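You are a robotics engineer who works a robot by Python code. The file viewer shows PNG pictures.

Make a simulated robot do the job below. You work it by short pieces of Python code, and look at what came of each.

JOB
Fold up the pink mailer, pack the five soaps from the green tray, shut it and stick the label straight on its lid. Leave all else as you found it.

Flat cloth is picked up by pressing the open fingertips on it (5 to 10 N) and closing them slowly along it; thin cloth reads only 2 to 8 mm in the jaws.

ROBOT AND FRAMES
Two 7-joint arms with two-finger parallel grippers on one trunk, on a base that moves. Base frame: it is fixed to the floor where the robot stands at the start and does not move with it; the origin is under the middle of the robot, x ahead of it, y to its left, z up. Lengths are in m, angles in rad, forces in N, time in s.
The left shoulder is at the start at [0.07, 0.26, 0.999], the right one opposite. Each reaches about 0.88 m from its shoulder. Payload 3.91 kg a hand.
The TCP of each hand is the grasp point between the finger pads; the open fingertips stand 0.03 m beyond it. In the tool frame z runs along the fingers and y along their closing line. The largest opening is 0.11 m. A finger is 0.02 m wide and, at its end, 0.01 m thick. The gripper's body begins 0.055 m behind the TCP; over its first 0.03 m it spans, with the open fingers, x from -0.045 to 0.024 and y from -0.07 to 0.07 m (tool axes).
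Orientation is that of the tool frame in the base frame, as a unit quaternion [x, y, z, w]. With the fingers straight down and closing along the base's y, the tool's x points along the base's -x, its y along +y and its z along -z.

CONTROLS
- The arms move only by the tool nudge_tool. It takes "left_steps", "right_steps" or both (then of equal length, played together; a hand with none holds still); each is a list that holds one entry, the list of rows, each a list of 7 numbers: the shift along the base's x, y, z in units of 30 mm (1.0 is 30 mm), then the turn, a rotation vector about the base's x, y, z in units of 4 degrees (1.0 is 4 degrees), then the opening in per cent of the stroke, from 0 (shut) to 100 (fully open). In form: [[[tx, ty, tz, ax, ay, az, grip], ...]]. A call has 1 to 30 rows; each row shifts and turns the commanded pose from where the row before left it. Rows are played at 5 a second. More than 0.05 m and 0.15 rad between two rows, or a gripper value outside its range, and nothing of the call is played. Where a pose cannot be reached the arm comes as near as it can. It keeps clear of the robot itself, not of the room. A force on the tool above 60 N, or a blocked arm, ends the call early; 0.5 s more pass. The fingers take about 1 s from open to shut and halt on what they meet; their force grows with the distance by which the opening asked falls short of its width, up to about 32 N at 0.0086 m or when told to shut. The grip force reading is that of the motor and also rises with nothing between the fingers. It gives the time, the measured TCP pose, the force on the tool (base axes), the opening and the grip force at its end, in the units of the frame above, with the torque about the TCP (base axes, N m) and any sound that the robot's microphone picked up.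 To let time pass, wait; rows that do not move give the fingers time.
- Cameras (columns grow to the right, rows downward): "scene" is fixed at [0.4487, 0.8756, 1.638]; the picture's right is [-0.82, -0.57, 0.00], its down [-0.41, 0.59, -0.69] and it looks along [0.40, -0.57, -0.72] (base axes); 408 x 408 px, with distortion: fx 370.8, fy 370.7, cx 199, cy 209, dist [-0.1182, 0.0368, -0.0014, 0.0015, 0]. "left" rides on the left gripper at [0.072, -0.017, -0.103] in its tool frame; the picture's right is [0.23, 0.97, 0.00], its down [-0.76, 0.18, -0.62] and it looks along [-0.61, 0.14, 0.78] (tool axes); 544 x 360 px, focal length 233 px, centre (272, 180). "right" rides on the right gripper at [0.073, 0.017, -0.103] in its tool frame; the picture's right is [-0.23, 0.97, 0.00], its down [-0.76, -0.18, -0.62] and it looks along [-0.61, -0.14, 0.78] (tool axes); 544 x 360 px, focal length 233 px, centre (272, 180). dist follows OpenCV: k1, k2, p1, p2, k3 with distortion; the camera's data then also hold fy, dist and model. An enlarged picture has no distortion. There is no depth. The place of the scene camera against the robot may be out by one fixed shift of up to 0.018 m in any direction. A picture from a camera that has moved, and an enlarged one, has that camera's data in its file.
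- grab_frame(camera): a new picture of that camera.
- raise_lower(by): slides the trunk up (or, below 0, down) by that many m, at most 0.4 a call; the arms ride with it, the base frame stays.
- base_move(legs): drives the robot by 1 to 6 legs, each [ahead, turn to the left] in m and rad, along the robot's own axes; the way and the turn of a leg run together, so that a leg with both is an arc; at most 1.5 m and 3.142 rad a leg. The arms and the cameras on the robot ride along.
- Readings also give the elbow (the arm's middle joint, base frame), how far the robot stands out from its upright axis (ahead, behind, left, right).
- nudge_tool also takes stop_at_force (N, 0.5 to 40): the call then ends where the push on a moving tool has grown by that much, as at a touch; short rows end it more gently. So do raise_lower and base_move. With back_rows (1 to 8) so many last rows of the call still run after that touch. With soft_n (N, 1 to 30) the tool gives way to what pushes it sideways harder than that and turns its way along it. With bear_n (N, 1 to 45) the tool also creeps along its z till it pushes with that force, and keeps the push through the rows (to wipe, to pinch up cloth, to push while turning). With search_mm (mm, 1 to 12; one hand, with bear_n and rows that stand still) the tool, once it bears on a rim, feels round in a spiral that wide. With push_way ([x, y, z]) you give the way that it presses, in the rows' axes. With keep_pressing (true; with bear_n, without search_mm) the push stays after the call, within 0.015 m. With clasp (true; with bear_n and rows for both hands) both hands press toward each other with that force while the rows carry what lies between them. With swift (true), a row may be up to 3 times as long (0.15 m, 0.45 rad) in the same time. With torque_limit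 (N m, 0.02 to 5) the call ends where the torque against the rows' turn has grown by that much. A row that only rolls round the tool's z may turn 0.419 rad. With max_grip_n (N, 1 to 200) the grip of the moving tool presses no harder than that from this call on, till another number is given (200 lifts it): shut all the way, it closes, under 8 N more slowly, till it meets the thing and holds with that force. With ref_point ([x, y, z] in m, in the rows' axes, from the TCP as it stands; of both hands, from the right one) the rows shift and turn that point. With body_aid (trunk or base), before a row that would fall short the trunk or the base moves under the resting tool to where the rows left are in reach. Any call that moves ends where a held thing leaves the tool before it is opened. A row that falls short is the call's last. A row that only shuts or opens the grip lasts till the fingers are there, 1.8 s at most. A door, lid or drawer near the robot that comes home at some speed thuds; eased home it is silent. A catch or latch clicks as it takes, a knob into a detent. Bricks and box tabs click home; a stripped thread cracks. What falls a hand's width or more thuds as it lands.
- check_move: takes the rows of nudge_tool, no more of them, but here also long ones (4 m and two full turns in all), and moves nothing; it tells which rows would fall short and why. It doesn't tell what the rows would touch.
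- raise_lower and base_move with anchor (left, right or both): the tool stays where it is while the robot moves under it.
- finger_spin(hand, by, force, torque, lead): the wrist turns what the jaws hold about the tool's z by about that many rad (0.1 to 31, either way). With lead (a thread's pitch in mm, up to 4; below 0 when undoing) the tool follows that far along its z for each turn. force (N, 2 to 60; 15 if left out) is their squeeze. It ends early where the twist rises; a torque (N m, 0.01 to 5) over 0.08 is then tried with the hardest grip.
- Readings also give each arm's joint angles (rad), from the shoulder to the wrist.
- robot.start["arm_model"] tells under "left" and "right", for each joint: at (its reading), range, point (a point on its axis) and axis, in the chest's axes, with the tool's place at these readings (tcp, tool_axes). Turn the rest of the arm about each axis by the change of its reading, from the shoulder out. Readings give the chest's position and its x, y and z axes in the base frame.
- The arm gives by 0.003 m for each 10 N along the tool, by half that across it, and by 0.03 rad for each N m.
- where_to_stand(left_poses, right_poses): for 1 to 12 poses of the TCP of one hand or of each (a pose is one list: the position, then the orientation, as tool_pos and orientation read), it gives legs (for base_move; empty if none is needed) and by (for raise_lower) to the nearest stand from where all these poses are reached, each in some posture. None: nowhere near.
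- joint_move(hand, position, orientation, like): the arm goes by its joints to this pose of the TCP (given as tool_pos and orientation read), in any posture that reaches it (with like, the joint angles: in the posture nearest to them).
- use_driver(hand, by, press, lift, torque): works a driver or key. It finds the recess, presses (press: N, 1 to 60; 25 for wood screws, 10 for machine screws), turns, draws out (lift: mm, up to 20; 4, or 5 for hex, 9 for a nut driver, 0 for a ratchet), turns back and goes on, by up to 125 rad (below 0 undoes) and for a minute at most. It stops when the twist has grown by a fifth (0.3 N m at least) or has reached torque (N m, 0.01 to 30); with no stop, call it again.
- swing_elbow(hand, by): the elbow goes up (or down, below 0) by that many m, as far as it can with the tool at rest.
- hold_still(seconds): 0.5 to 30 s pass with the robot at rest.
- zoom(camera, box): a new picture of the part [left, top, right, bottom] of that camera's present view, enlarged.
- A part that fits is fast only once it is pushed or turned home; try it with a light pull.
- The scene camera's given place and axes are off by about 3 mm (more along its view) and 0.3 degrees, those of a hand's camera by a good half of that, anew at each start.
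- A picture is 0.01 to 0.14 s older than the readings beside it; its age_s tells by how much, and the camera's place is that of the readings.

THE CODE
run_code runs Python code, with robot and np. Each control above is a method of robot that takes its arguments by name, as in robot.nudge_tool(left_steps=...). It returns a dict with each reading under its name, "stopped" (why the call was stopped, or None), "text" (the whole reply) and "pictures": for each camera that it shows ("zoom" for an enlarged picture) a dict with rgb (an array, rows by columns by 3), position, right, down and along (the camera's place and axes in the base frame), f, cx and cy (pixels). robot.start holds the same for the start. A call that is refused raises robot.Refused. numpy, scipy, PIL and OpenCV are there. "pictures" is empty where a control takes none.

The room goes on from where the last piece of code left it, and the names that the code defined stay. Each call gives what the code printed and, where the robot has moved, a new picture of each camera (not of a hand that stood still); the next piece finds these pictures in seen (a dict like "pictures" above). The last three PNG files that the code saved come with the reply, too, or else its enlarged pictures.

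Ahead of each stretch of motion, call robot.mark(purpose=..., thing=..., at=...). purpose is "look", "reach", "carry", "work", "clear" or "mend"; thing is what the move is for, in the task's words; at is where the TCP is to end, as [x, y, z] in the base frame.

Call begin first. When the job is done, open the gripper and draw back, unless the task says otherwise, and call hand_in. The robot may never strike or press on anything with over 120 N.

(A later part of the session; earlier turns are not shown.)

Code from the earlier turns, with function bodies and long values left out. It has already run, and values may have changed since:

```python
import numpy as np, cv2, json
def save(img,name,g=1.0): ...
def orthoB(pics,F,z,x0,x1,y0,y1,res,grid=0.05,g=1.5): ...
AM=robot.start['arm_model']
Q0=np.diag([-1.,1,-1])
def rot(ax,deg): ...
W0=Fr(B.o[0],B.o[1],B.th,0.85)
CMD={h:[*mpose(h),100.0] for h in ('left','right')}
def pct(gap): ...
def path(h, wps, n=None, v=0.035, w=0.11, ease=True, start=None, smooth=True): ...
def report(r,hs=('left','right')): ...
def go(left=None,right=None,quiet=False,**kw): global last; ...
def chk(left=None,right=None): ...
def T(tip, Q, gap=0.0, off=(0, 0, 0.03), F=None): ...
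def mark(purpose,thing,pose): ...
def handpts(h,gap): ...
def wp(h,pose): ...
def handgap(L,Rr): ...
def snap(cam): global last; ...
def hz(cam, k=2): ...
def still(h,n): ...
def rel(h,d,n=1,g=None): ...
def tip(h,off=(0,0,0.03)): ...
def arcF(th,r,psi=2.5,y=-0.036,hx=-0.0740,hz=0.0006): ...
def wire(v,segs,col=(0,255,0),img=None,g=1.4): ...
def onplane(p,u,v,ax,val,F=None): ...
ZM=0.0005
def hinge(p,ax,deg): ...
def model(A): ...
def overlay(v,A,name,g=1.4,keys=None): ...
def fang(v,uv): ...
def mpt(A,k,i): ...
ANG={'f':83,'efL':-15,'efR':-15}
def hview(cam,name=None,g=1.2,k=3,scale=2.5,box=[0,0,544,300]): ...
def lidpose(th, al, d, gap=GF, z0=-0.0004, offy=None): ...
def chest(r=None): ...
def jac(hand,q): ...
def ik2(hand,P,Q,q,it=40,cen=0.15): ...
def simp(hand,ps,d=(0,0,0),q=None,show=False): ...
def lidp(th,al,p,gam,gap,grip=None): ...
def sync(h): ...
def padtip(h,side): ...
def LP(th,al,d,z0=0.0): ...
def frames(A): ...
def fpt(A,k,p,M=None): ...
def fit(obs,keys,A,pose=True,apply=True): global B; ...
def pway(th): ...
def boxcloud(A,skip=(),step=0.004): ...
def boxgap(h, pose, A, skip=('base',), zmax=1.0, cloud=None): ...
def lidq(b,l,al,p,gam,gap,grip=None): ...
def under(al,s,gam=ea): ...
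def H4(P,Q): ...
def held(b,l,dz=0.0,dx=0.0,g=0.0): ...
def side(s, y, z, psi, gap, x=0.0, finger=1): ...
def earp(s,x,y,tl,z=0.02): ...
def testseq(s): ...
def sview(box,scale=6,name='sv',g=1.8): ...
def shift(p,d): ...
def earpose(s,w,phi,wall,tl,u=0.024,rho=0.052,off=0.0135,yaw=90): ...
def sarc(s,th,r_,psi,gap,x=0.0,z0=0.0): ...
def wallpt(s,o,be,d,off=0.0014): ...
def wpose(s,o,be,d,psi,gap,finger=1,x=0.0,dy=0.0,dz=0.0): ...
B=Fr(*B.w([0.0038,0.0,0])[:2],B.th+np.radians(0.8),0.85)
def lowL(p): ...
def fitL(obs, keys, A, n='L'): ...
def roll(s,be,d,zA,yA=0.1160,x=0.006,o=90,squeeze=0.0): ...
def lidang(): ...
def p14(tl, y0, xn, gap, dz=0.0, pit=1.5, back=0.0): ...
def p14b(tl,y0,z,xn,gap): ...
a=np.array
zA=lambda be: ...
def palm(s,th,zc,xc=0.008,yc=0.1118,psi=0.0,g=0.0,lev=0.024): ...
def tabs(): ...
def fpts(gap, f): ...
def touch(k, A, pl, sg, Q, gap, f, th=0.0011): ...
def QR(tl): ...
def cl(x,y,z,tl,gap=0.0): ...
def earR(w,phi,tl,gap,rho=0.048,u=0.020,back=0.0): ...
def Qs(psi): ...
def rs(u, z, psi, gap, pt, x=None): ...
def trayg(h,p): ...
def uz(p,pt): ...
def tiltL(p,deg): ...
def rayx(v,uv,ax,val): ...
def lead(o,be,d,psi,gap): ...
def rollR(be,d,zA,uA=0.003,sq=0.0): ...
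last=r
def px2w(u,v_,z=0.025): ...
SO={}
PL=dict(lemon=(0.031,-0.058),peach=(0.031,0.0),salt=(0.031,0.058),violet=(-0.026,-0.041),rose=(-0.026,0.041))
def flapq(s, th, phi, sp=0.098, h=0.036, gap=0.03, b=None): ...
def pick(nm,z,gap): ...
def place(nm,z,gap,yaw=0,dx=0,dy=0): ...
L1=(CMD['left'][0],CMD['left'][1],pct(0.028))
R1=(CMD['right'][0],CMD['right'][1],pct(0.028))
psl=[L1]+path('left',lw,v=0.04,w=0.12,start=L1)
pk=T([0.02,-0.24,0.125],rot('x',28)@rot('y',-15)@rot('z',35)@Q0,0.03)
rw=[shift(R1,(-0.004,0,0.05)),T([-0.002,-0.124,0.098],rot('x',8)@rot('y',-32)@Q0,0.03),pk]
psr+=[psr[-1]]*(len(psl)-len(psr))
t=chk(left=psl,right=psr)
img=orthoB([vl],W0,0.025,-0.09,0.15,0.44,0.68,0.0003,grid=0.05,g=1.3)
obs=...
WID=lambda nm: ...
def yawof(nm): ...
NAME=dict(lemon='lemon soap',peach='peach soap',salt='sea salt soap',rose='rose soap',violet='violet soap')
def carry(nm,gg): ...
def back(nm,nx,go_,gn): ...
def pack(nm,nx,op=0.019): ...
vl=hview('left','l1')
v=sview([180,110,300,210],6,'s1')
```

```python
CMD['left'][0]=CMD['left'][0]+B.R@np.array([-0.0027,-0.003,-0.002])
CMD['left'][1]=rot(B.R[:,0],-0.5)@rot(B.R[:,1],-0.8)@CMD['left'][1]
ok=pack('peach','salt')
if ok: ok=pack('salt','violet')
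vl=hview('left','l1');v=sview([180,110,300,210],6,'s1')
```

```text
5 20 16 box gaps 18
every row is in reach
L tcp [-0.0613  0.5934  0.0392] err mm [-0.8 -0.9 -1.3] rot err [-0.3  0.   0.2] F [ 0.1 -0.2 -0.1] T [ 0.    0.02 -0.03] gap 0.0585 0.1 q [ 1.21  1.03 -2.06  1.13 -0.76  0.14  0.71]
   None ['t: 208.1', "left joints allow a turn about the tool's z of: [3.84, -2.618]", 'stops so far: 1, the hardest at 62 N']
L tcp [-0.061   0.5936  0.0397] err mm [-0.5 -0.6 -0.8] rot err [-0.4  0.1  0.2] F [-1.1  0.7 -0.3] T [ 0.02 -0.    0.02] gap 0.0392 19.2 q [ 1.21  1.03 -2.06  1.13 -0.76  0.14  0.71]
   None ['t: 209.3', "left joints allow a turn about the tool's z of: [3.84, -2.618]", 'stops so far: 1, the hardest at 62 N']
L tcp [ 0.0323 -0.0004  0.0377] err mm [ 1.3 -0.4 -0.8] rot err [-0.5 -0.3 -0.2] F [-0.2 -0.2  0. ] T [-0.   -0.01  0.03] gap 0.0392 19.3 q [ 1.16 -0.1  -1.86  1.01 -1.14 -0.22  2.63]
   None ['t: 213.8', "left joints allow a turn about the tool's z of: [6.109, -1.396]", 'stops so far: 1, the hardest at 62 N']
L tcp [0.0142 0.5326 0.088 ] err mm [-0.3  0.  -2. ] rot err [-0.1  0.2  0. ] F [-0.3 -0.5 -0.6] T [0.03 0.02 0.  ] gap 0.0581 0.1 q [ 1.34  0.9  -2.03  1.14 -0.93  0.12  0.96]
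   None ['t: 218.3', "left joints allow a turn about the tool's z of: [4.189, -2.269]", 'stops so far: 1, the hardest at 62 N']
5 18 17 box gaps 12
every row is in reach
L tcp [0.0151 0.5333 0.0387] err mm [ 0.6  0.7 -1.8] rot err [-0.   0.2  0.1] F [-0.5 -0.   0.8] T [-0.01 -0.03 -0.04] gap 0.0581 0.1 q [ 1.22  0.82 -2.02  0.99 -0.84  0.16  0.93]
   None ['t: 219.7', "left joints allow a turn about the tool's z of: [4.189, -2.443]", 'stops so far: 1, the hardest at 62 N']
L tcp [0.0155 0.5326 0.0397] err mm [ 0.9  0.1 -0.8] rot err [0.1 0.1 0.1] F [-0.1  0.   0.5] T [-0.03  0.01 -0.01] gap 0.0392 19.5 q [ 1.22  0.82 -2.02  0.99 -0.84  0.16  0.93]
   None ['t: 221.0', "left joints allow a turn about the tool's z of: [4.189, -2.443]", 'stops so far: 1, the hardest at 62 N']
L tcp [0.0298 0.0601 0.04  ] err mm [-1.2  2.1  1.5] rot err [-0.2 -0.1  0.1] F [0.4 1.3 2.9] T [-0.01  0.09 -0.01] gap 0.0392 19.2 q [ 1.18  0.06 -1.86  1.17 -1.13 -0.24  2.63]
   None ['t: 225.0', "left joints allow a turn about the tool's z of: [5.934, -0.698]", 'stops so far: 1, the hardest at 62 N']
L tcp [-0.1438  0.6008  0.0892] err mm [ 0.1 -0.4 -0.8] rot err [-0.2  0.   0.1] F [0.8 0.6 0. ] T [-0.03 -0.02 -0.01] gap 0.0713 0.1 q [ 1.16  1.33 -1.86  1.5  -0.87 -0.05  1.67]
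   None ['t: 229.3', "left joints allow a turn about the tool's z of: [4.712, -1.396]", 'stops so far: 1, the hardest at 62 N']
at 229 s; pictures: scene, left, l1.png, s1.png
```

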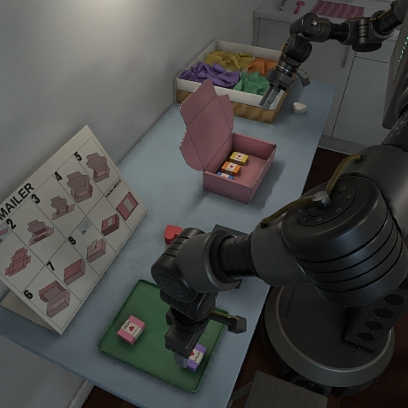

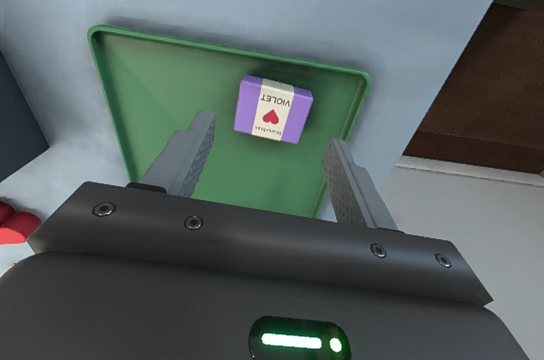

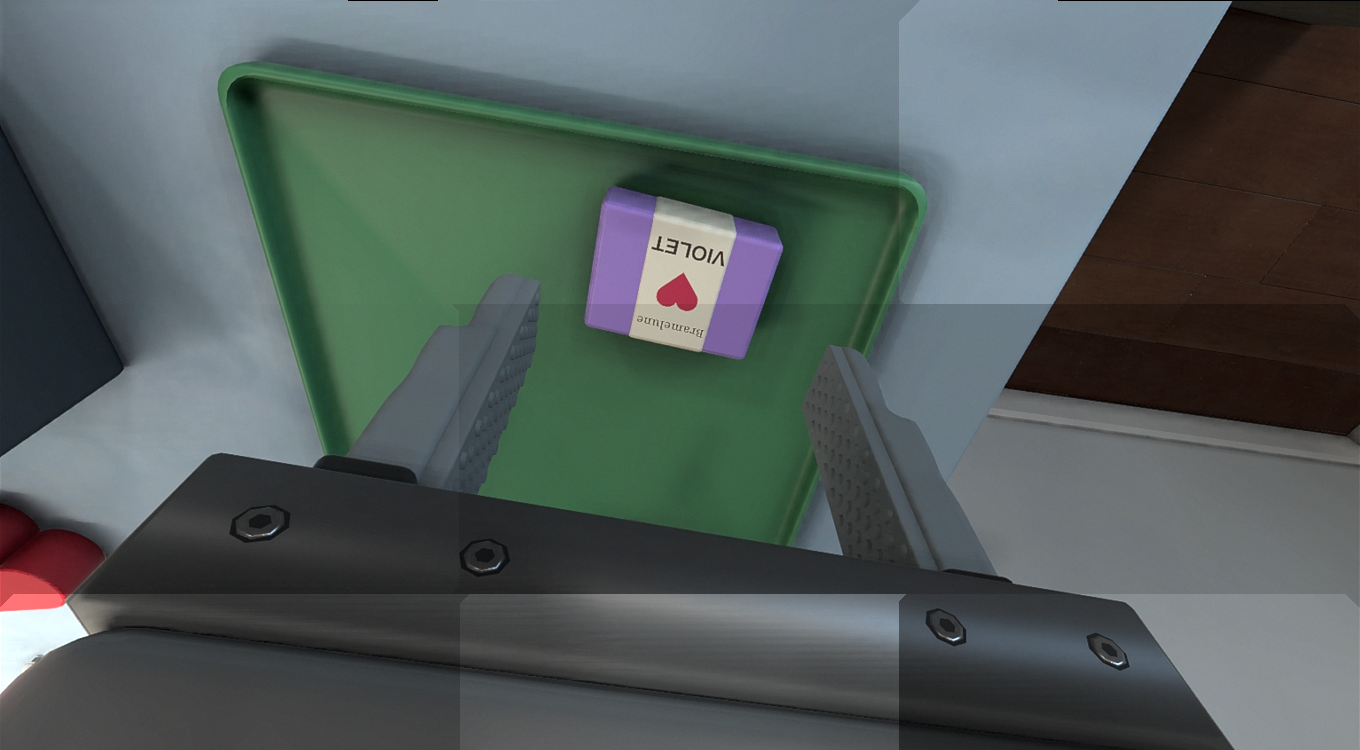

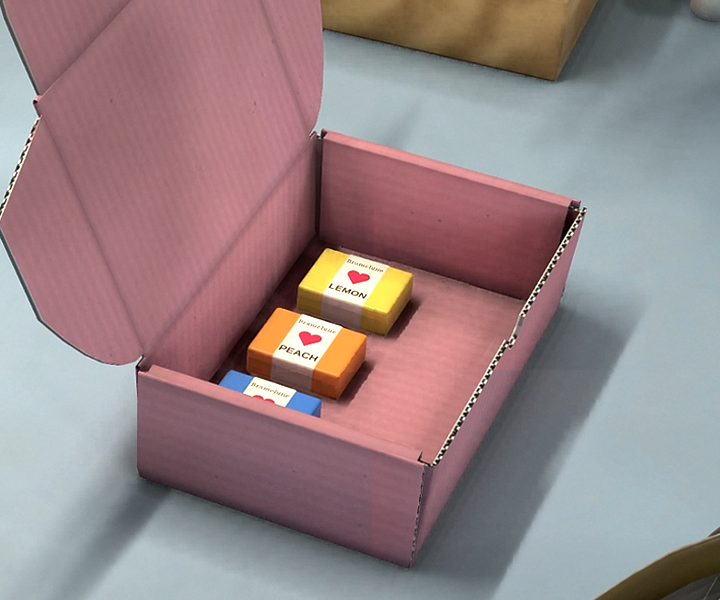

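```python
obs=[(v,a([139,369.]),'oL',(0.075,0.184,0.0005)),(v,a([139,476.]),'base',(0.075,0.116,0.001)),(v,a([412,567.]),'base',(-0.075,0.116,0.001)),(v,a([423,464.]),'oL',(-0.075,0.184,0.0005)),(v,a([325,129.]),'oR',(0.075,-0.184,0.0005)),(v,a([579,202.]),'oR',(-0.075,-0.184,0.0005)),(v,a([584,209.]),'f',(-0.143,-0.112)),(v,a([429,464.]),'f',(-0.143,0.112)),(v,a([35,100.]),'l',(0.287,0.104))]
A=fit(obs,['f','l'],ANG,pose=True,apply=True);print(W0.l(B.o),np.degrees(B.th-W0.th))
save(orthoB([v],B,0.0235,-0.09,0.09,-0.13,0.13,0.0003,grid=0.02,g=1.8),'t2')
```

```text
pose [0.27 0.21 0.22] {'f': np.float64(86.7), 'l': np.float64(-20.2)} res mm [ 0.5  0.8 -0.5 -1.5 -1.3  0.   0.5  0.2 -0.8  0.6  1.2  0.7 -0.4 -0.4
  0.8 -0.6  0.   0.3]
[ 0.03055114 -0.00869091  0.        ] -3.6097704439968554
at 229 s; pictures: t2.png
```

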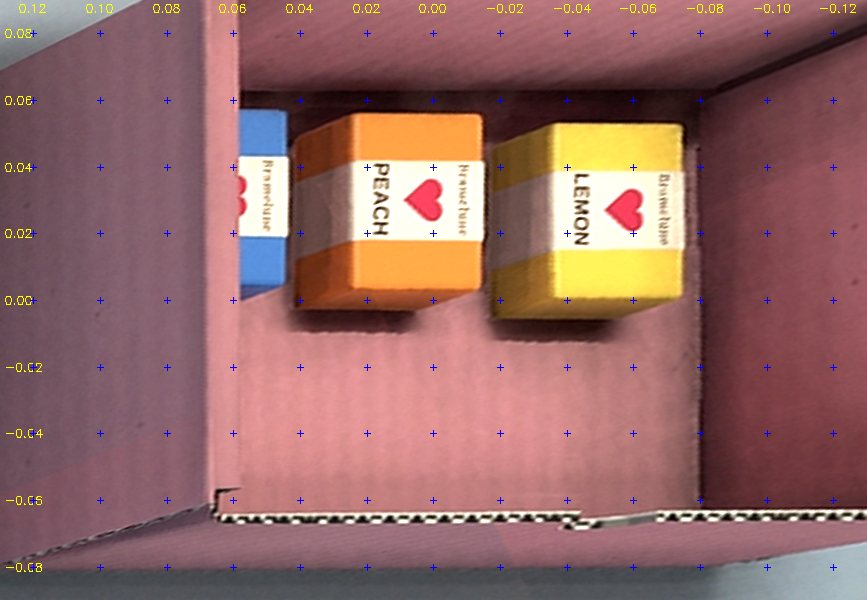

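```python
PL['violet']=(-0.027,-0.041);PL['rose']=(-0.027,0.041)
ok=pack('violet','rose')
vl=hview('left','l1');v=sview([180,110,300,210],6,'s1')
```

```text
5 22 19 box gaps 22
every row is in reach
L tcp [-0.1409  0.601   0.0393] err mm [ 1.  -0.5 -1.2] rot err [-0.1  0.   0.1] F [ 0.7 -0.6 -0.1] T [-0.01  0.01  0.  ] gap 0.0713 0.2 q [ 1.11  1.24 -1.97  1.39 -0.72 -0.01  1.68]
   None ['t: 230.8', "left joints allow a turn about the tool's z of: [4.887, -1.396]", 'stops so far: 1, the hardest at 62 N']
L tcp [-0.1407  0.6012  0.0388] err mm [ 1.2 -0.3 -1.7] rot err [-0.1  0.   0.1] F [-0.8 -0.6  0.5] T [-0.01  0.04  0.01] gap 0.053 18.5 q [ 1.11  1.24 -1.97  1.39 -0.72 -0.01  1.68]
   None ['t: 231.6', "left joints allow a turn about the tool's z of: [4.887, -1.396]", 'stops so far: 1, the hardest at 62 N']
L tcp [-0.0259 -0.0436  0.0388] err mm [ 1.1 -2.6  0.3] rot err [-0.2 -0.1 -0.3] F [0.1 1.1 0.7] T [-0.04 -0.04 -0.02] gap 0.053 18.8 q [ 1.14 -0.15 -1.89  1.16 -1.17 -0.3   2.83]
   None ['t: 236.6', "left joints allow a turn about the tool's z of: [6.283, -0.524]", 'stops so far: 1, the hardest at 62 N']
L tcp [0.0062 0.6124 0.0892] err mm [ 0.5  0.3 -0.8] rot err [-0.4 -0.2  0.1] F [ 0.5 -0.3 -0.2] T [-0.01 -0.01 -0.02] gap 0.0711 0.1 q [ 1.3   0.91 -2.04  0.87 -0.92  0.28  1.54]
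   None ['t: 241.8', "left joints allow a turn about the tool's z of: [4.712, -1.92]", 'stops so far: 1, the hardest at 62 N']
at 242 s; pictures: scene, left, l1.png, s1.png
```

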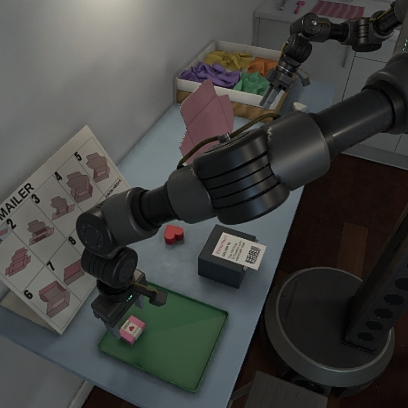

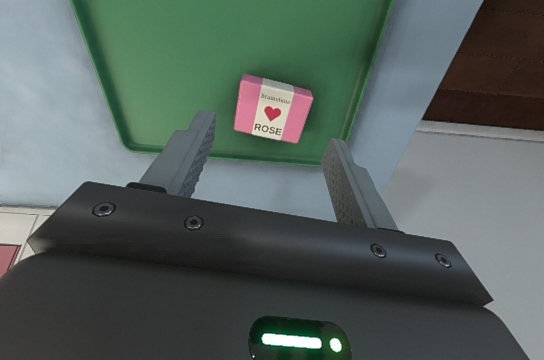

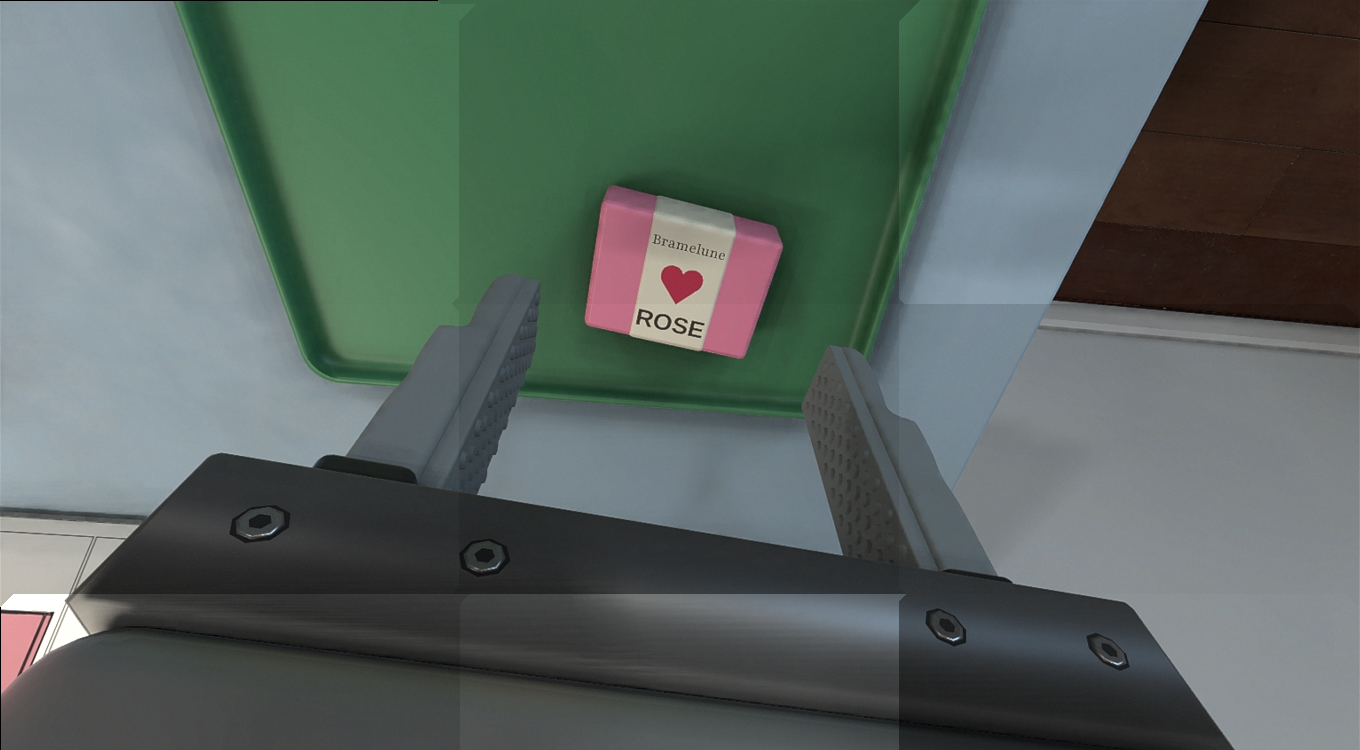

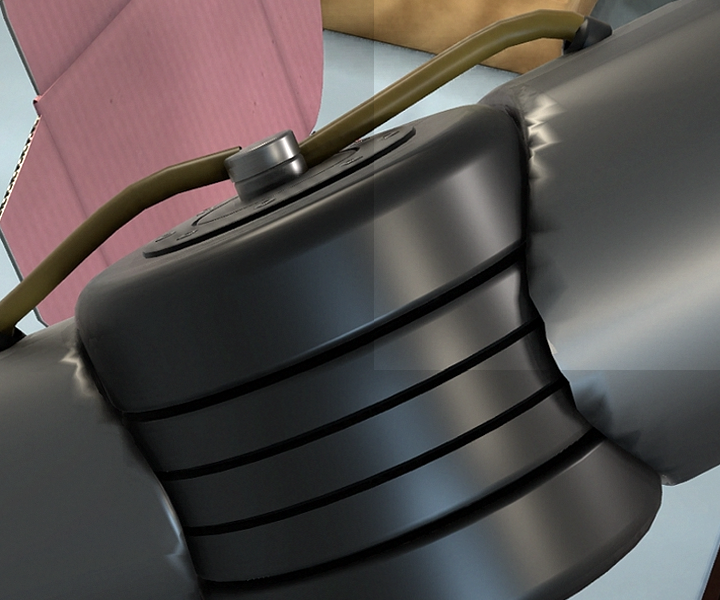

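```python
vd=sview([190,215,275,295],6,'-');save(cv2.resize(vd['rgb'],None,fx=2,fy=2,interpolation=cv2.INTER_CUBIC),'d1',1.3)
vb=sview([0,120,150,335],5,'b1',g=1.3)
ok=pack('rose',None)
vr=hview('right','r1')
```

```text
5 20 0 box gaps 22
every row is in reach
L tcp [0.0074 0.6117 0.0395] err mm [ 1.7 -0.4 -1. ] rot err [-0.3 -0.2  0.1] F [-0.5  0.6 -0.4] T [0.01 0.02 0.  ] gap 0.0711 0.0 q [ 1.16  0.8  -2.04  0.66 -0.83  0.37  1.52]
   None ['t: 243.2', "left joints allow a turn about the tool's z of: [4.887, -2.094]", 'stops so far: 1, the hardest at 62 N']
L tcp [0.0075 0.6116 0.0398] err mm [ 1.8 -0.5 -0.7] rot err [-0.3 -0.2  0.1] F [-0.   0.5 -0.3] T [ 0.01 -0.02  0.05] gap 0.0531 19.3 q [ 1.16  0.8  -2.04  0.66 -0.83  0.37  1.52]
   None ['t: 244.3', "left joints allow a turn about the tool's z of: [4.887, -2.094]", 'stops so far: 1, the hardest at 62 N']
L tcp [-0.0263  0.0396  0.0389] err mm [ 0.7 -1.4  0.4] rot err [-0.3 -0.3 -0.2] F [ 0.  -1.2  2.9] T [-0.02  0.08  0.  ] gap 0.0531 18.9 q [ 1.17  0.06 -1.91  1.4  -1.14 -0.34  2.84]
   None ['t: 248.7', "left joints allow a turn about the tool's z of: [6.109, -0.349]", 'stops so far: 1, the hardest at 62 N']
at 249 s; pictures: scene, left, d1.png, b1.png, r1.png
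```

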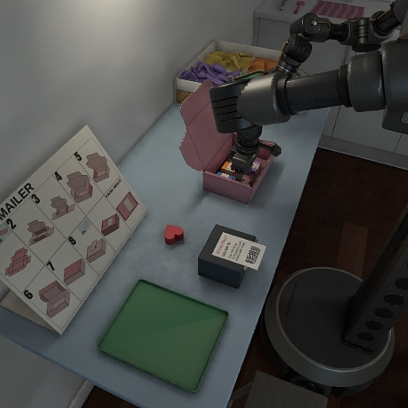

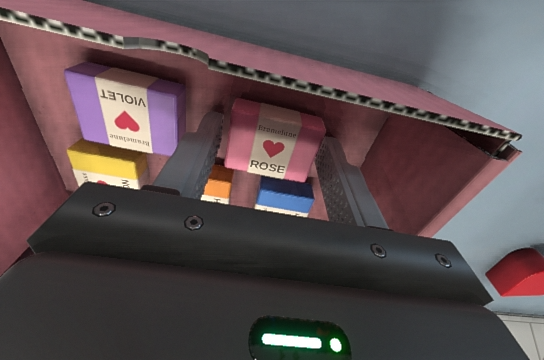

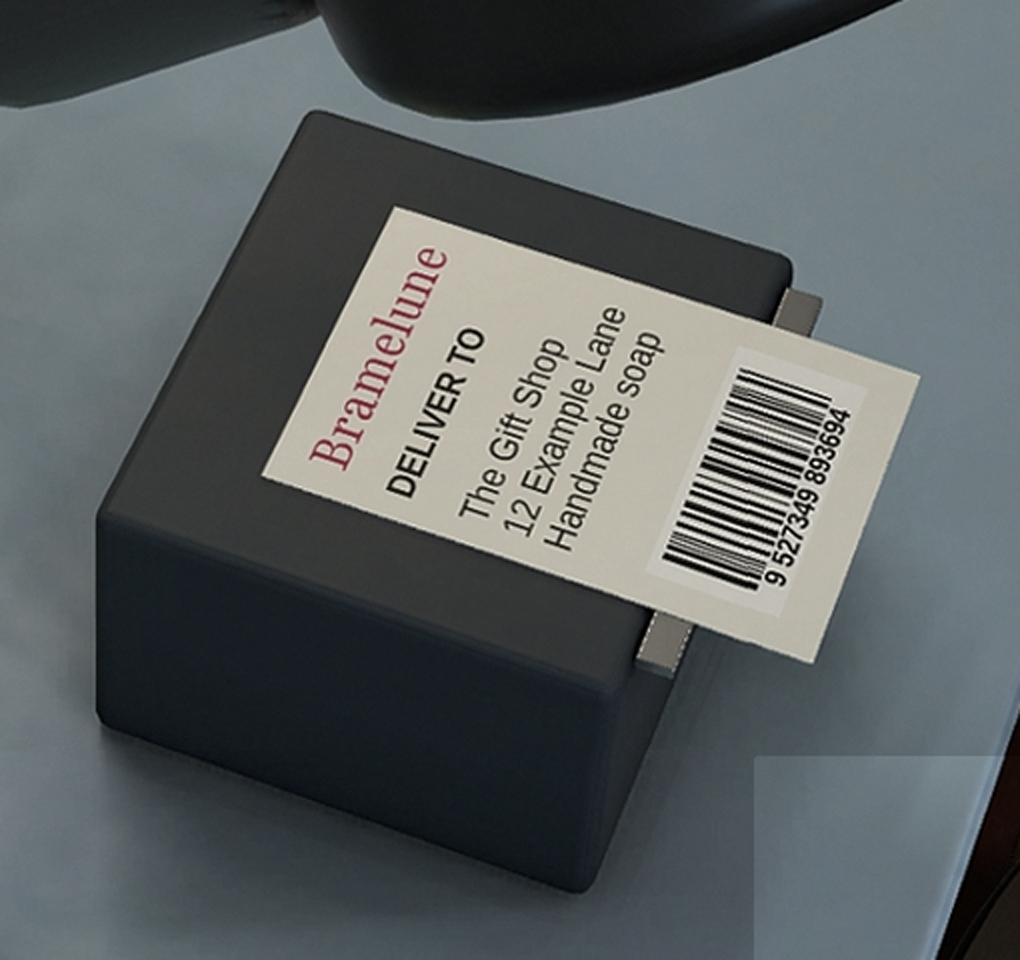

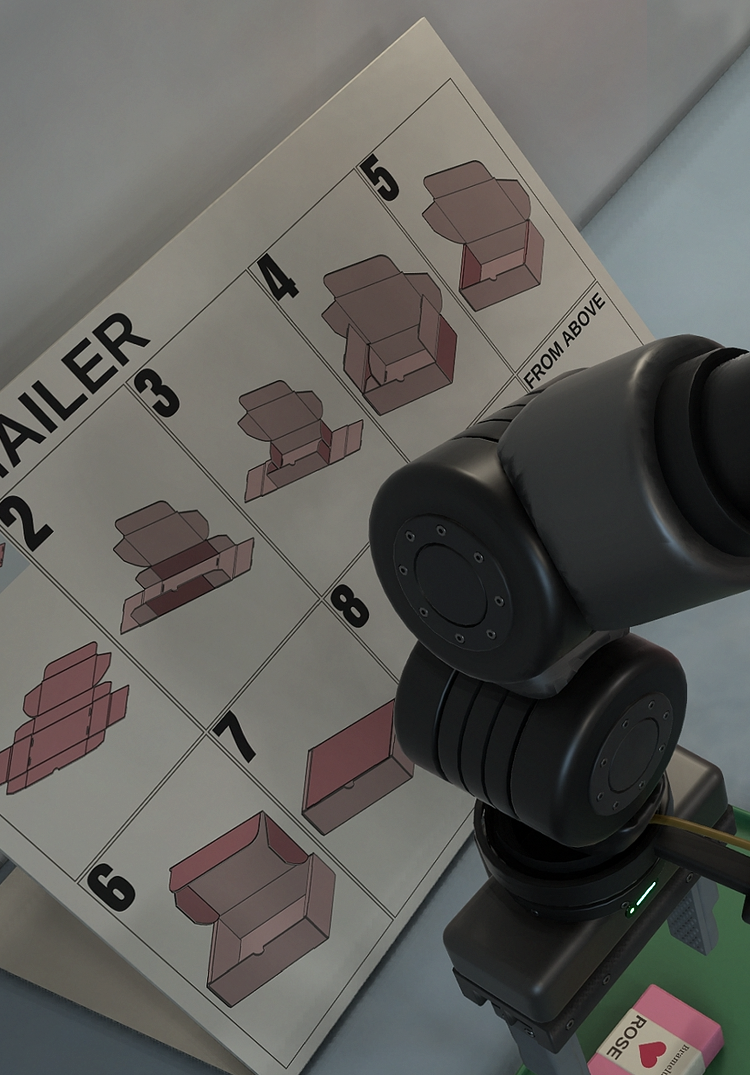

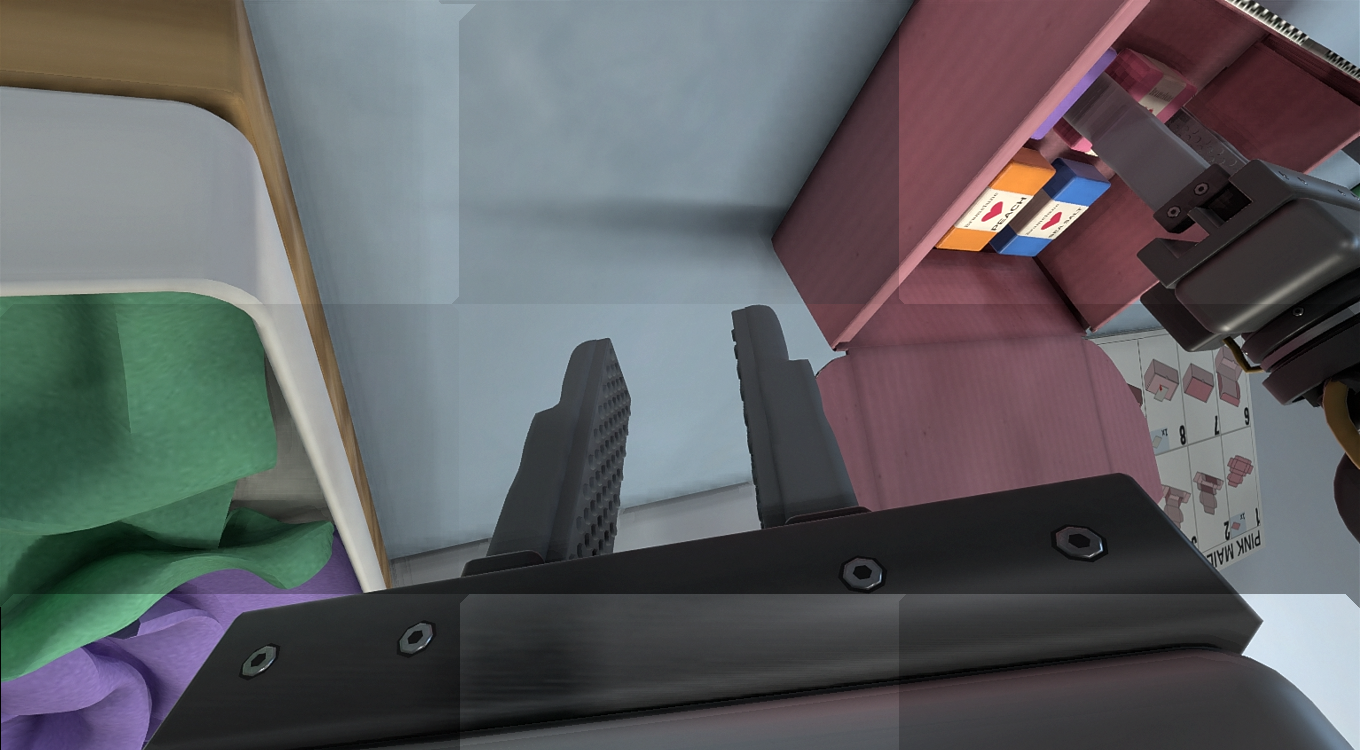

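```python
def flapq(s,th,phi,al=0,sp=0.095,h=0.034,gap=0.03,b=None,back=0.0,flip=1):
    b=ANG['b'] if b is None else b;n='L' if s>0 else 'R'
    A=dict(ANG,b=b,l=180-th-b);A['d'+n]=phi;M=frames(A)['d'+n]
    p=(M@np.r_[0.1425+sp,s*(0.104+h),ZM,1])[:3]
    S_,H_=M[:3,0],s*M[:3,1];c,sn=np.cos(np.radians(al)),np.sin(np.radians(al))
    zt=-(S_*c+H_*sn);xt=flip*(H_*c-S_*sn);Q=np.c_[xt,np.cross(zt,xt),zt]
    return T(p-back*zt,Q,gap),A
rng=np.random.default_rng(0)
def best(h,p,d=(0,0,0),n=6):
    c,Rc=chest();c=c+Rc@np.array(d,float);rg=np.array(AM[h]['range']);bm=-1;bq=None
    for i in range(n):
        q=np.array(last[h+'_joint angles']) if i==0 else np.clip(np.array([1.0,0.6,-1.6,1.2,-0.5,0,1.3])+rng.normal(size=7)*[0.6,0.5,0.6,0.5,0.6,0.8,1.2],rg[:,0]+.05,rg[:,1]-.05)
        q,e,er=ik2(h,Rc.T@(p[0]-c),Rc.T@p[1],q,80)
        m=np.minimum(q-rg[:,0],rg[:,1]-q).min()
        sc=m if e+0.1*er<0.002 else -(e+0.1*er)
        if sc>bm: bm,bq=sc,q
    return round(float(bm),2),bq
import time;t0=time.time()
for th,phi in ((114,0),(100,45),(88,97),(62,97),(38,97)):
    print(th,phi,[(al,best('left',flapq(1,th,phi,al)[0])[0],best('right',flapq(-1,th,phi,al)[0])[0]) for al in (0,15,30,45,60)])
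print(time.time()-t0)
```

```text
114 0 [(0, -0.02, -0.0), (15, 0.07, 0.32), (30, 0.3, 0.43), (45, 0.51, 0.66), (60, 0.65, 0.78)]
100 45 [(0, 0.26, 0.27), (15, 0.36, 0.36), (30, 0.53, 0.44), (45, 0.65, 0.56), (60, 0.63, 0.54)]
88 97 [(0, 0.0, -0.02), (15, -0.02, -0.05), (30, 0.24, 0.17), (45, 0.35, 0.24), (60, 0.32, 0.22)]
62 97 [(0, 0.27, 0.19), (15, 0.4, 0.28), (30, 0.37, 0.25), (45, 0.47, 0.36), (60, 0.5, 0.38)]
38 97 [(0, 0.46, 0.32), (15, 0.5, 0.41), (30, 0.53, 0.42), (45, 0.47, 0.35), (60, 0.3, 0.19)]
12.562923908233643
at 249 s; pictures: none, as the robot has not moved
```

```python
ANG.update(dL=0,dR=0,t=0)
TH0=180-ANG['b']-ANG['l'];print(TH0)
def fseq(s,al):
    return [flapq(s,TH0,0,al,back=0.06)[0],flapq(s,TH0,0,al)[0]]+[flapq(s,th,ph,al,gap=0.004,b=b_)[0] for th,ph,b_ in ((108,15,87),(102,35,87.5),(96,55,88),(90,75,88.5),(84,92,89),(76,100,89.5),(66,100,90),(54,100,90),(42,100,90))]+[flapq(s,42,92,al,gap=0.015,b=90,back=0.05)[0]]
l_out=[place('rose',0.05,0.061),T([-0.02,0.05,0.092],rot('z',-8)@Q0,0.05),T([0.02,0.17,0.16],rot('x',-15)@rot('z',-45)@Q0,0.035)]
r_out=[T([0.06,-0.22,0.17],rot('x',28)@rot('y',0)@rot('z',60)@Q0,0.03)]*3
for al in (25,32,40):
    print(al);chk(left=l_out+fseq(1,al),right=r_out+fseq(-1,al))
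```

```text
113.7966747682197
25
left hand would fall short: row 10, 11, 12, 13, 14, 15 (row 10: joint 5, 7 at its end (1 is at the shoulder); short by 0.01 m and 0.122 rad; another posture of the arm reaches the last pose; with body_aid the robot looks for a place from which the rows are in reach)
right hand would fall short: row 10, 11, 12, 13, 14, 15 (row 10: joint 5, 7 at its end (1 is at the shoulder); short by 0.018 m and 0.262 rad; another posture of the arm reaches the last pose; with body_aid the robot looks for a place from which the rows are in reach)
32
left hand would fall short: row 10, 11, 12, 13, 14, 15 (row 10: joint 5, 7 at its end (1 is at the shoulder); short by 0.011 m and 0.157 rad; another posture of the arm reaches the last pose; with body_aid the robot looks for a place from which the rows are in reach)
right hand would fall short: row 10, 11, 12, 13, 14, 15 (row 10: joint 5, 7 at its end (1 is at the shoulder); short by 0.02 m and 0.297 rad; another posture of the arm reaches the last pose; with body_aid the robot looks for a place from which the rows are in reach)
40
left hand would fall short: row 10, 11, 12, 13, 14, 15 (row 10: joint 5, 7 at its end (1 is at the shoulder); short by 0.011 m and 0.157 rad; another posture of the arm reaches the last pose; with body_aid the robot looks for a place from which the rows are in reach)
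right hand would fall short: row 10, 11, 12, 13, 14, 15 (row 10: joint 5, 7 at its end (1 is at the shoulder); short by 0.021 m and 0.297 rad; another posture of the arm reaches the last pose; with body_aid the robot looks for a place from which the rows are in reach)
at 249 s; pictures: scene
```

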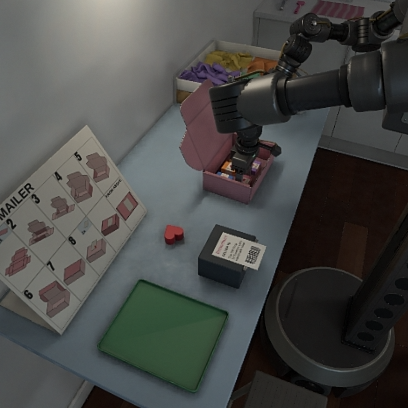

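```python
AL=32;SP=0.092;HH=0.040
def bfor(th): return float(np.interp(th,[40,75,114],[90,89.5,ANG['b']]))
def flapG(s,th,phi,thh,phh,gap,al=None,back=0.0):
    # outer pad's near tip corner on the flap's outer face; hand turned as for (thh,phh)
    al=AL if al is None else al;b=bfor(th);n='L' if s>0 else 'R'
    A=dict(ANG,b=b,l=180-th-b);A['d'+n]=phi;M=frames(A)['d'+n]
    sc,hc=SP+0.01*np.sin(np.radians(AL)),HH-0.01*np.cos(np.radians(AL))
    p=(M@np.r_[0.1425+sc,s*(0.104+hc),ZM-0.0011,1])[:3]
    Q=B.R.T@flapq(s,thh,phh,al,b=b)[0][1]
    return T(p-back*Q[:,2],Q,gap,(-0.01,s*gap/2,0.03)),A
FS=[(110,12,110,13,0.004),(106,26,106,28,0.004),(102,40,102,43,0.004),(99,54,99,56,0.005),(96,68,96,58,0.02),(92,82,92,58,0.034),(87,94,88,58,0.044),(80,101,84,58,0.048),(70,102,79,58,0.048),(60,102,74,58,0.048),(50,102,69,58,0.048),(39,102,63,58,0.048)]
def fseq(s):
    o=[flapq(s,TH0,0,AL,SP,HH,back=0.055)[0],flapq(s,TH0,0,AL,SP,HH)[0]]+[flapG(s,*f)[0] for f in FS]
    return o+[flapG(s,39,80,63,58,0.05,back=0.06)[0]]
chk(left=l_out+fseq(1),right=r_out+fseq(-1))
for f in FS:
    p,A=flapG(1,*f);A['dR']=f[1]
    print(f,B.l(p[0]).round(3),(B.R.T@p[1][:,2]).round(2),boxgap('left',p,A,skip=('base','dL')),boxgap('left',p,A,cloud=boxcloud(A,[k for k in model(A) if k!='dL'])),round(handgap(p,flapG(-1,*f)[0]),3))
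```

```text
every row is in reach
(110, 12, 110, 13, 0.004) [0.106 0.158 0.183] [-0.18 -0.52 -0.84] (32, 0) (1, 1) 0.264
(106, 26, 106, 28, 0.004) [0.085 0.153 0.188] [ 0.01 -0.47 -0.88] (32, 4) (0, 1) 0.252
(102, 40, 102, 43, 0.004) [0.065 0.145 0.191] [ 0.18 -0.39 -0.9 ] (31, 4) (0, 1) 0.233
(99, 54, 99, 56, 0.005) [0.05  0.135 0.192] [ 0.3  -0.3  -0.91] (32, 0) (0, 1) 0.195
(96, 68, 96, 58, 0.02) [0.035 0.121 0.191] [ 0.36 -0.28 -0.89] (31, 0) (1, 0) 0.165
(92, 82, 92, 58, 0.034) [0.02  0.108 0.188] [ 0.42 -0.28 -0.86] (29, 0) (1, 0) 0.139
(87, 94, 88, 58, 0.044) [0.007 0.097 0.183] [ 0.48 -0.28 -0.83] (27, 0) (1, 0) 0.114
(80, 101, 84, 58, 0.048) [-0.007  0.092  0.175] [ 0.54 -0.28 -0.8 ] (26, 0) (1, 0) 0.1
(70, 102, 79, 58, 0.048) [-0.024  0.091  0.163] [ 0.6  -0.28 -0.75] (26, 0) (1, 0) 0.099
(60, 102, 74, 58, 0.048) [-0.038  0.091  0.147] [ 0.67 -0.28 -0.69] (26, 0) (1, 0) 0.099
(50, 102, 69, 58, 0.048) [-0.05   0.091  0.13 ] [ 0.72 -0.28 -0.63] (21, 9) (1, 0) 0.099
(39, 102, 63, 58, 0.048) [-0.06   0.091  0.108] [ 0.79 -0.28 -0.55] (14, 9) (1, 0) 0.099
at 249 s; pictures: scene
```

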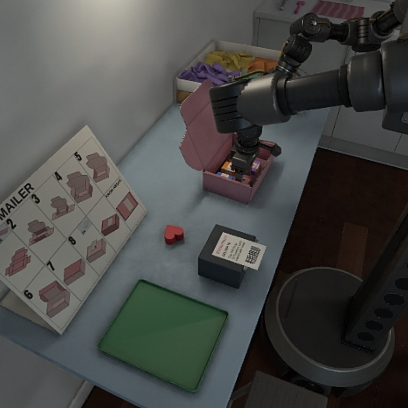

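```python
preL,preR=fseq(1)[0],fseq(-1)[0]
lw=[place('rose',0.05,0.061),T([-0.018,0.055,0.094],rot('z',-10)@Q0,0.055),T([0.03,0.165,0.165],rot('x',-18)@rot('z',-50)@Q0,0.036),preL]
rw=[T([0.075,-0.215,0.175],rot('x',30)@rot('y',4)@rot('z',62)@Q0,0.03),preR]
psl=path('left',lw,v=0.035,w=0.12);n=len(psl)
psr=path('right',rw,n=n)
print(n,[boxgap('left',p,ANG)[0] for p in psl],[boxgap('right',p,ANG)[0] for p in psr],min(trayg('right',p)[0] for p in psr))
print(W0.l(wp('left',preL)).max(0).round(3))
t=chk(left=psl,right=psr)
if t.startswith('every'):
    mark('reach','dust flaps of the pink mailer',preL)
    r=go(left=psl,right=psr)
    vl=hview('left','-');vr=hview('right','-');overlay(vl,ANG,'o1');overlay(vr,ANG,'o2');v=sview([140,60,320,250],5,'s1')
```

```text
17 [22, 24, 25, 35, 47, 59, 70, 66, 62, 58, 52, 43, 31, 17, 16, 23, 28] [101, 98, 95, 91, 86, 81, 75, 69, 62, 56, 47, 39, 30, 25, 24, 27, 28] 41
[0.318 0.327 0.425]
every row is in reach
L tcp [0.1459 0.1888 0.2193] err mm [ 0.9 -0.2  0.8] rot err [-0.1  0.5  0.1] F [ 0.5  0.  -0.6] T [ 0.    0.03 -0.01] gap 0.0301 0.1 q [ 1.51  0.14 -2.38  0.59 -0.88  1.3   0.82]
R tcp [ 0.1467 -0.1887  0.2202] err mm [1.7 0.3 1.7] rot err [-0.3  0.   0.3] F [0.7 0.1 0. ] T [-0.02 -0.01  0.  ] gap 0.0299 0.0 q [ 1.45  0.24 -1.92  0.59 -1.37  0.92  0.51]
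   None ['t: 253.2', "left joints allow a turn about the tool's z of: [4.363, -2.443]", "right joints allow a turn about the tool's z of: [2.618, -4.363]", 'stops so far: 1, the hardest at 62 N']
at 253 s; pictures: scene, right, left, o1.png, o2.png, s1.png
```

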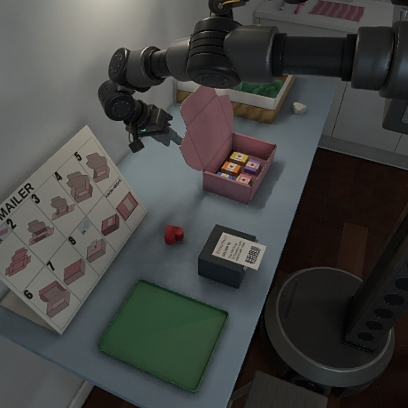

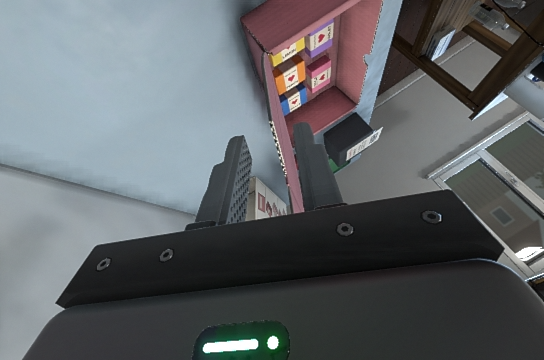

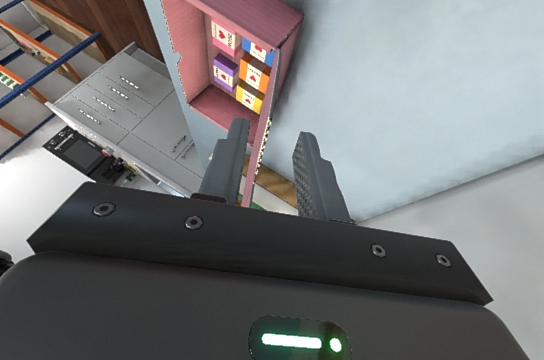

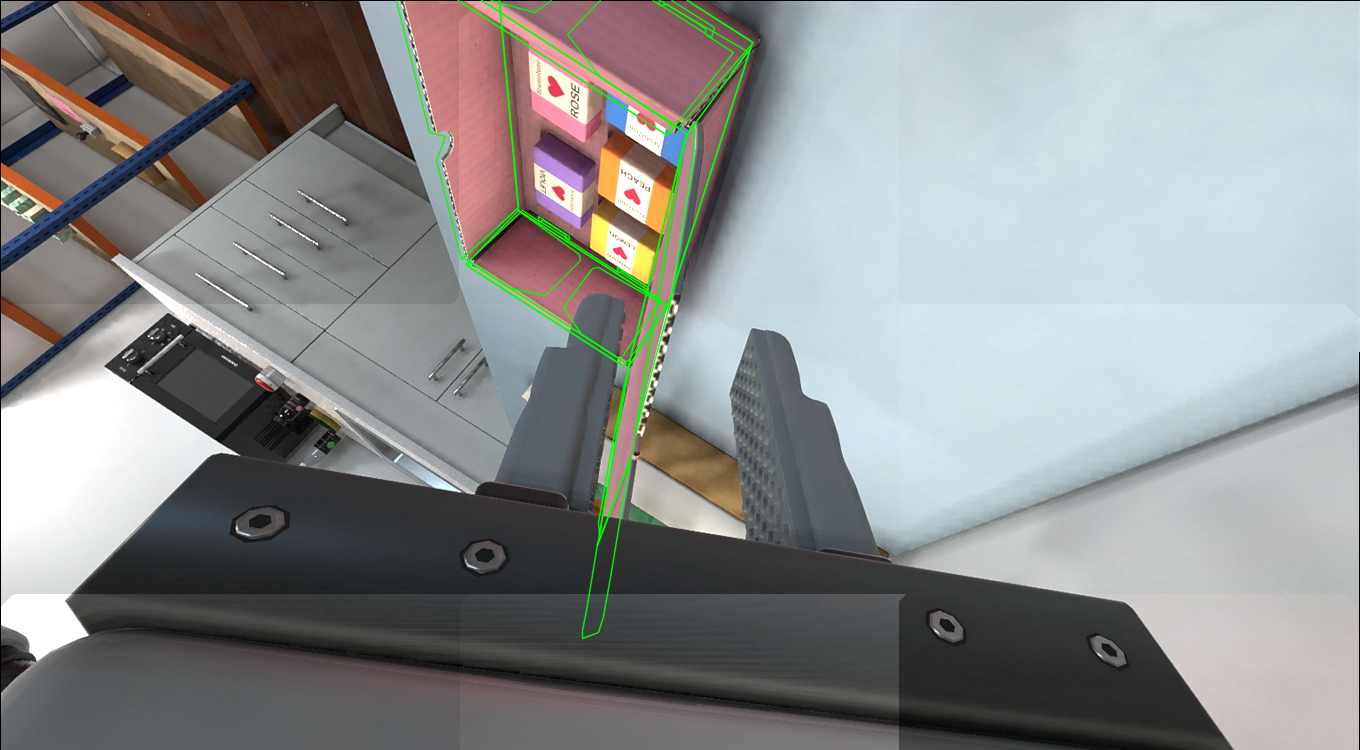

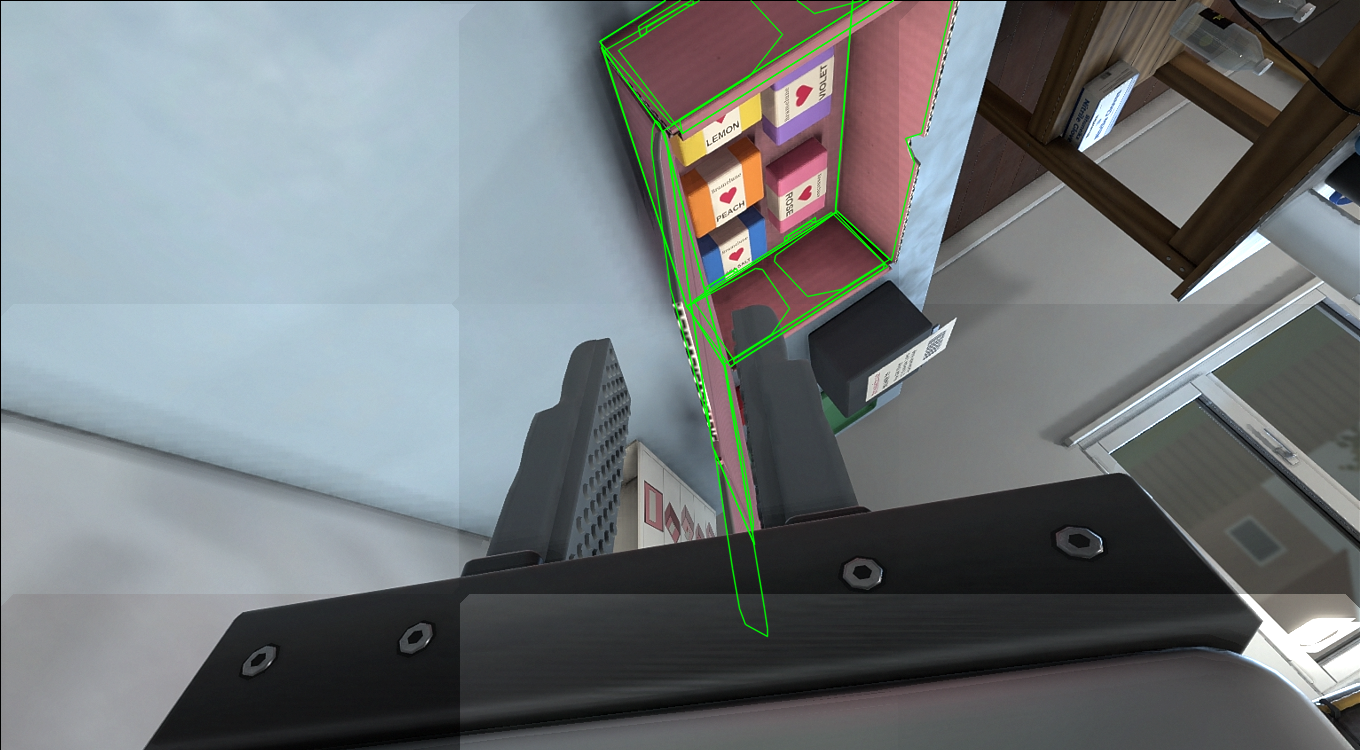

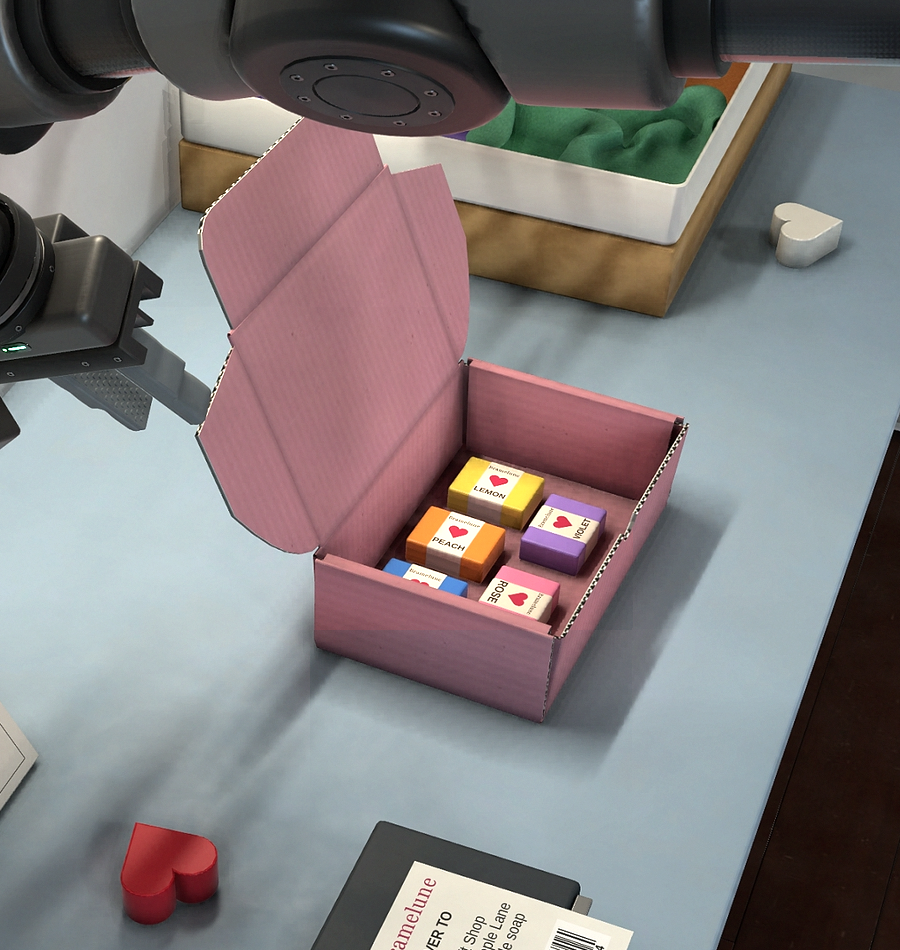

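```python
def seq1(s): return [flapq(s,TH0,0,AL,SP,HH,gap=0.026,back=0.025)[0],flapq(s,TH0,0,AL,SP,HH,gap=0.010)[0]]
def dense(s,fs,start,k=2):
    out=[];prev=np.array(start,float)
    for f in fs:
        f=np.array(f,float)
        for i in range(k): out.append(flapG(s,*(prev+(f-prev)*(i+1)/k))[0])
        prev=f
    return out
f0=(TH0,0,TH0,0,0.004)
pl=path('left',seq1(1),n=5);pr=path('right',seq1(-1),n=5)
pl2=[flapG(1,*f0)[0]]+dense(1,FS[:8],f0);pr2=[flapG(-1,*f0)[0]]+dense(-1,FS[:8],f0)
t=chk(left=pl+pl2,right=pr+pr2)
if t.startswith('every'):
    mark('work','dust flaps of the pink mailer',pl2[-1])
    r=go(left=pl+pl2,right=pr+pr2)
    A=dict(ANG,b=89,l=11,dL=101,dR=101)
    vl=hview('left','-');vr=hview('right','-');overlay(vl,A,'o1',keys=['l','dL','dR','iL','iR']);overlay(vr,A,'o2',keys=['l','dL','dR','iL','iR']);v=sview([140,60,320,250],5,'s1')
```

```text
every row is in reach
L tcp [-0.0082  0.0929  0.1752] err mm [-0.9  1.3 -0.2] rot err [-0.1 -0.4  0.3] F [0.9 3.1 0.3] T [0.06 0.   0.09] gap 0.0481 1.2 q [ 1.13  0.54 -1.67  2.12 -0.89 -0.99  2.1 ]
R tcp [-0.0072 -0.0929  0.1761] err mm [ 0.1 -1.2  0.7] rot err [-0.2  0.1 -0.6] F [-1.6 -3.2  2.1] T [-0.08 -0.06 -0.11] gap 0.0483 1.1 q [ 1.09  0.44 -1.59  2.14 -1.25 -1.09  2.5 ]
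   None ['t: 259.2', "left joints allow a turn about the tool's z of: [5.411, -1.047]", "right joints allow a turn about the tool's z of: [0.524, -5.76]", 'stops so far: 1, the hardest at 62 N']
at 259 s; pictures: scene, right, left, o1.png, o2.png, s1.png
```

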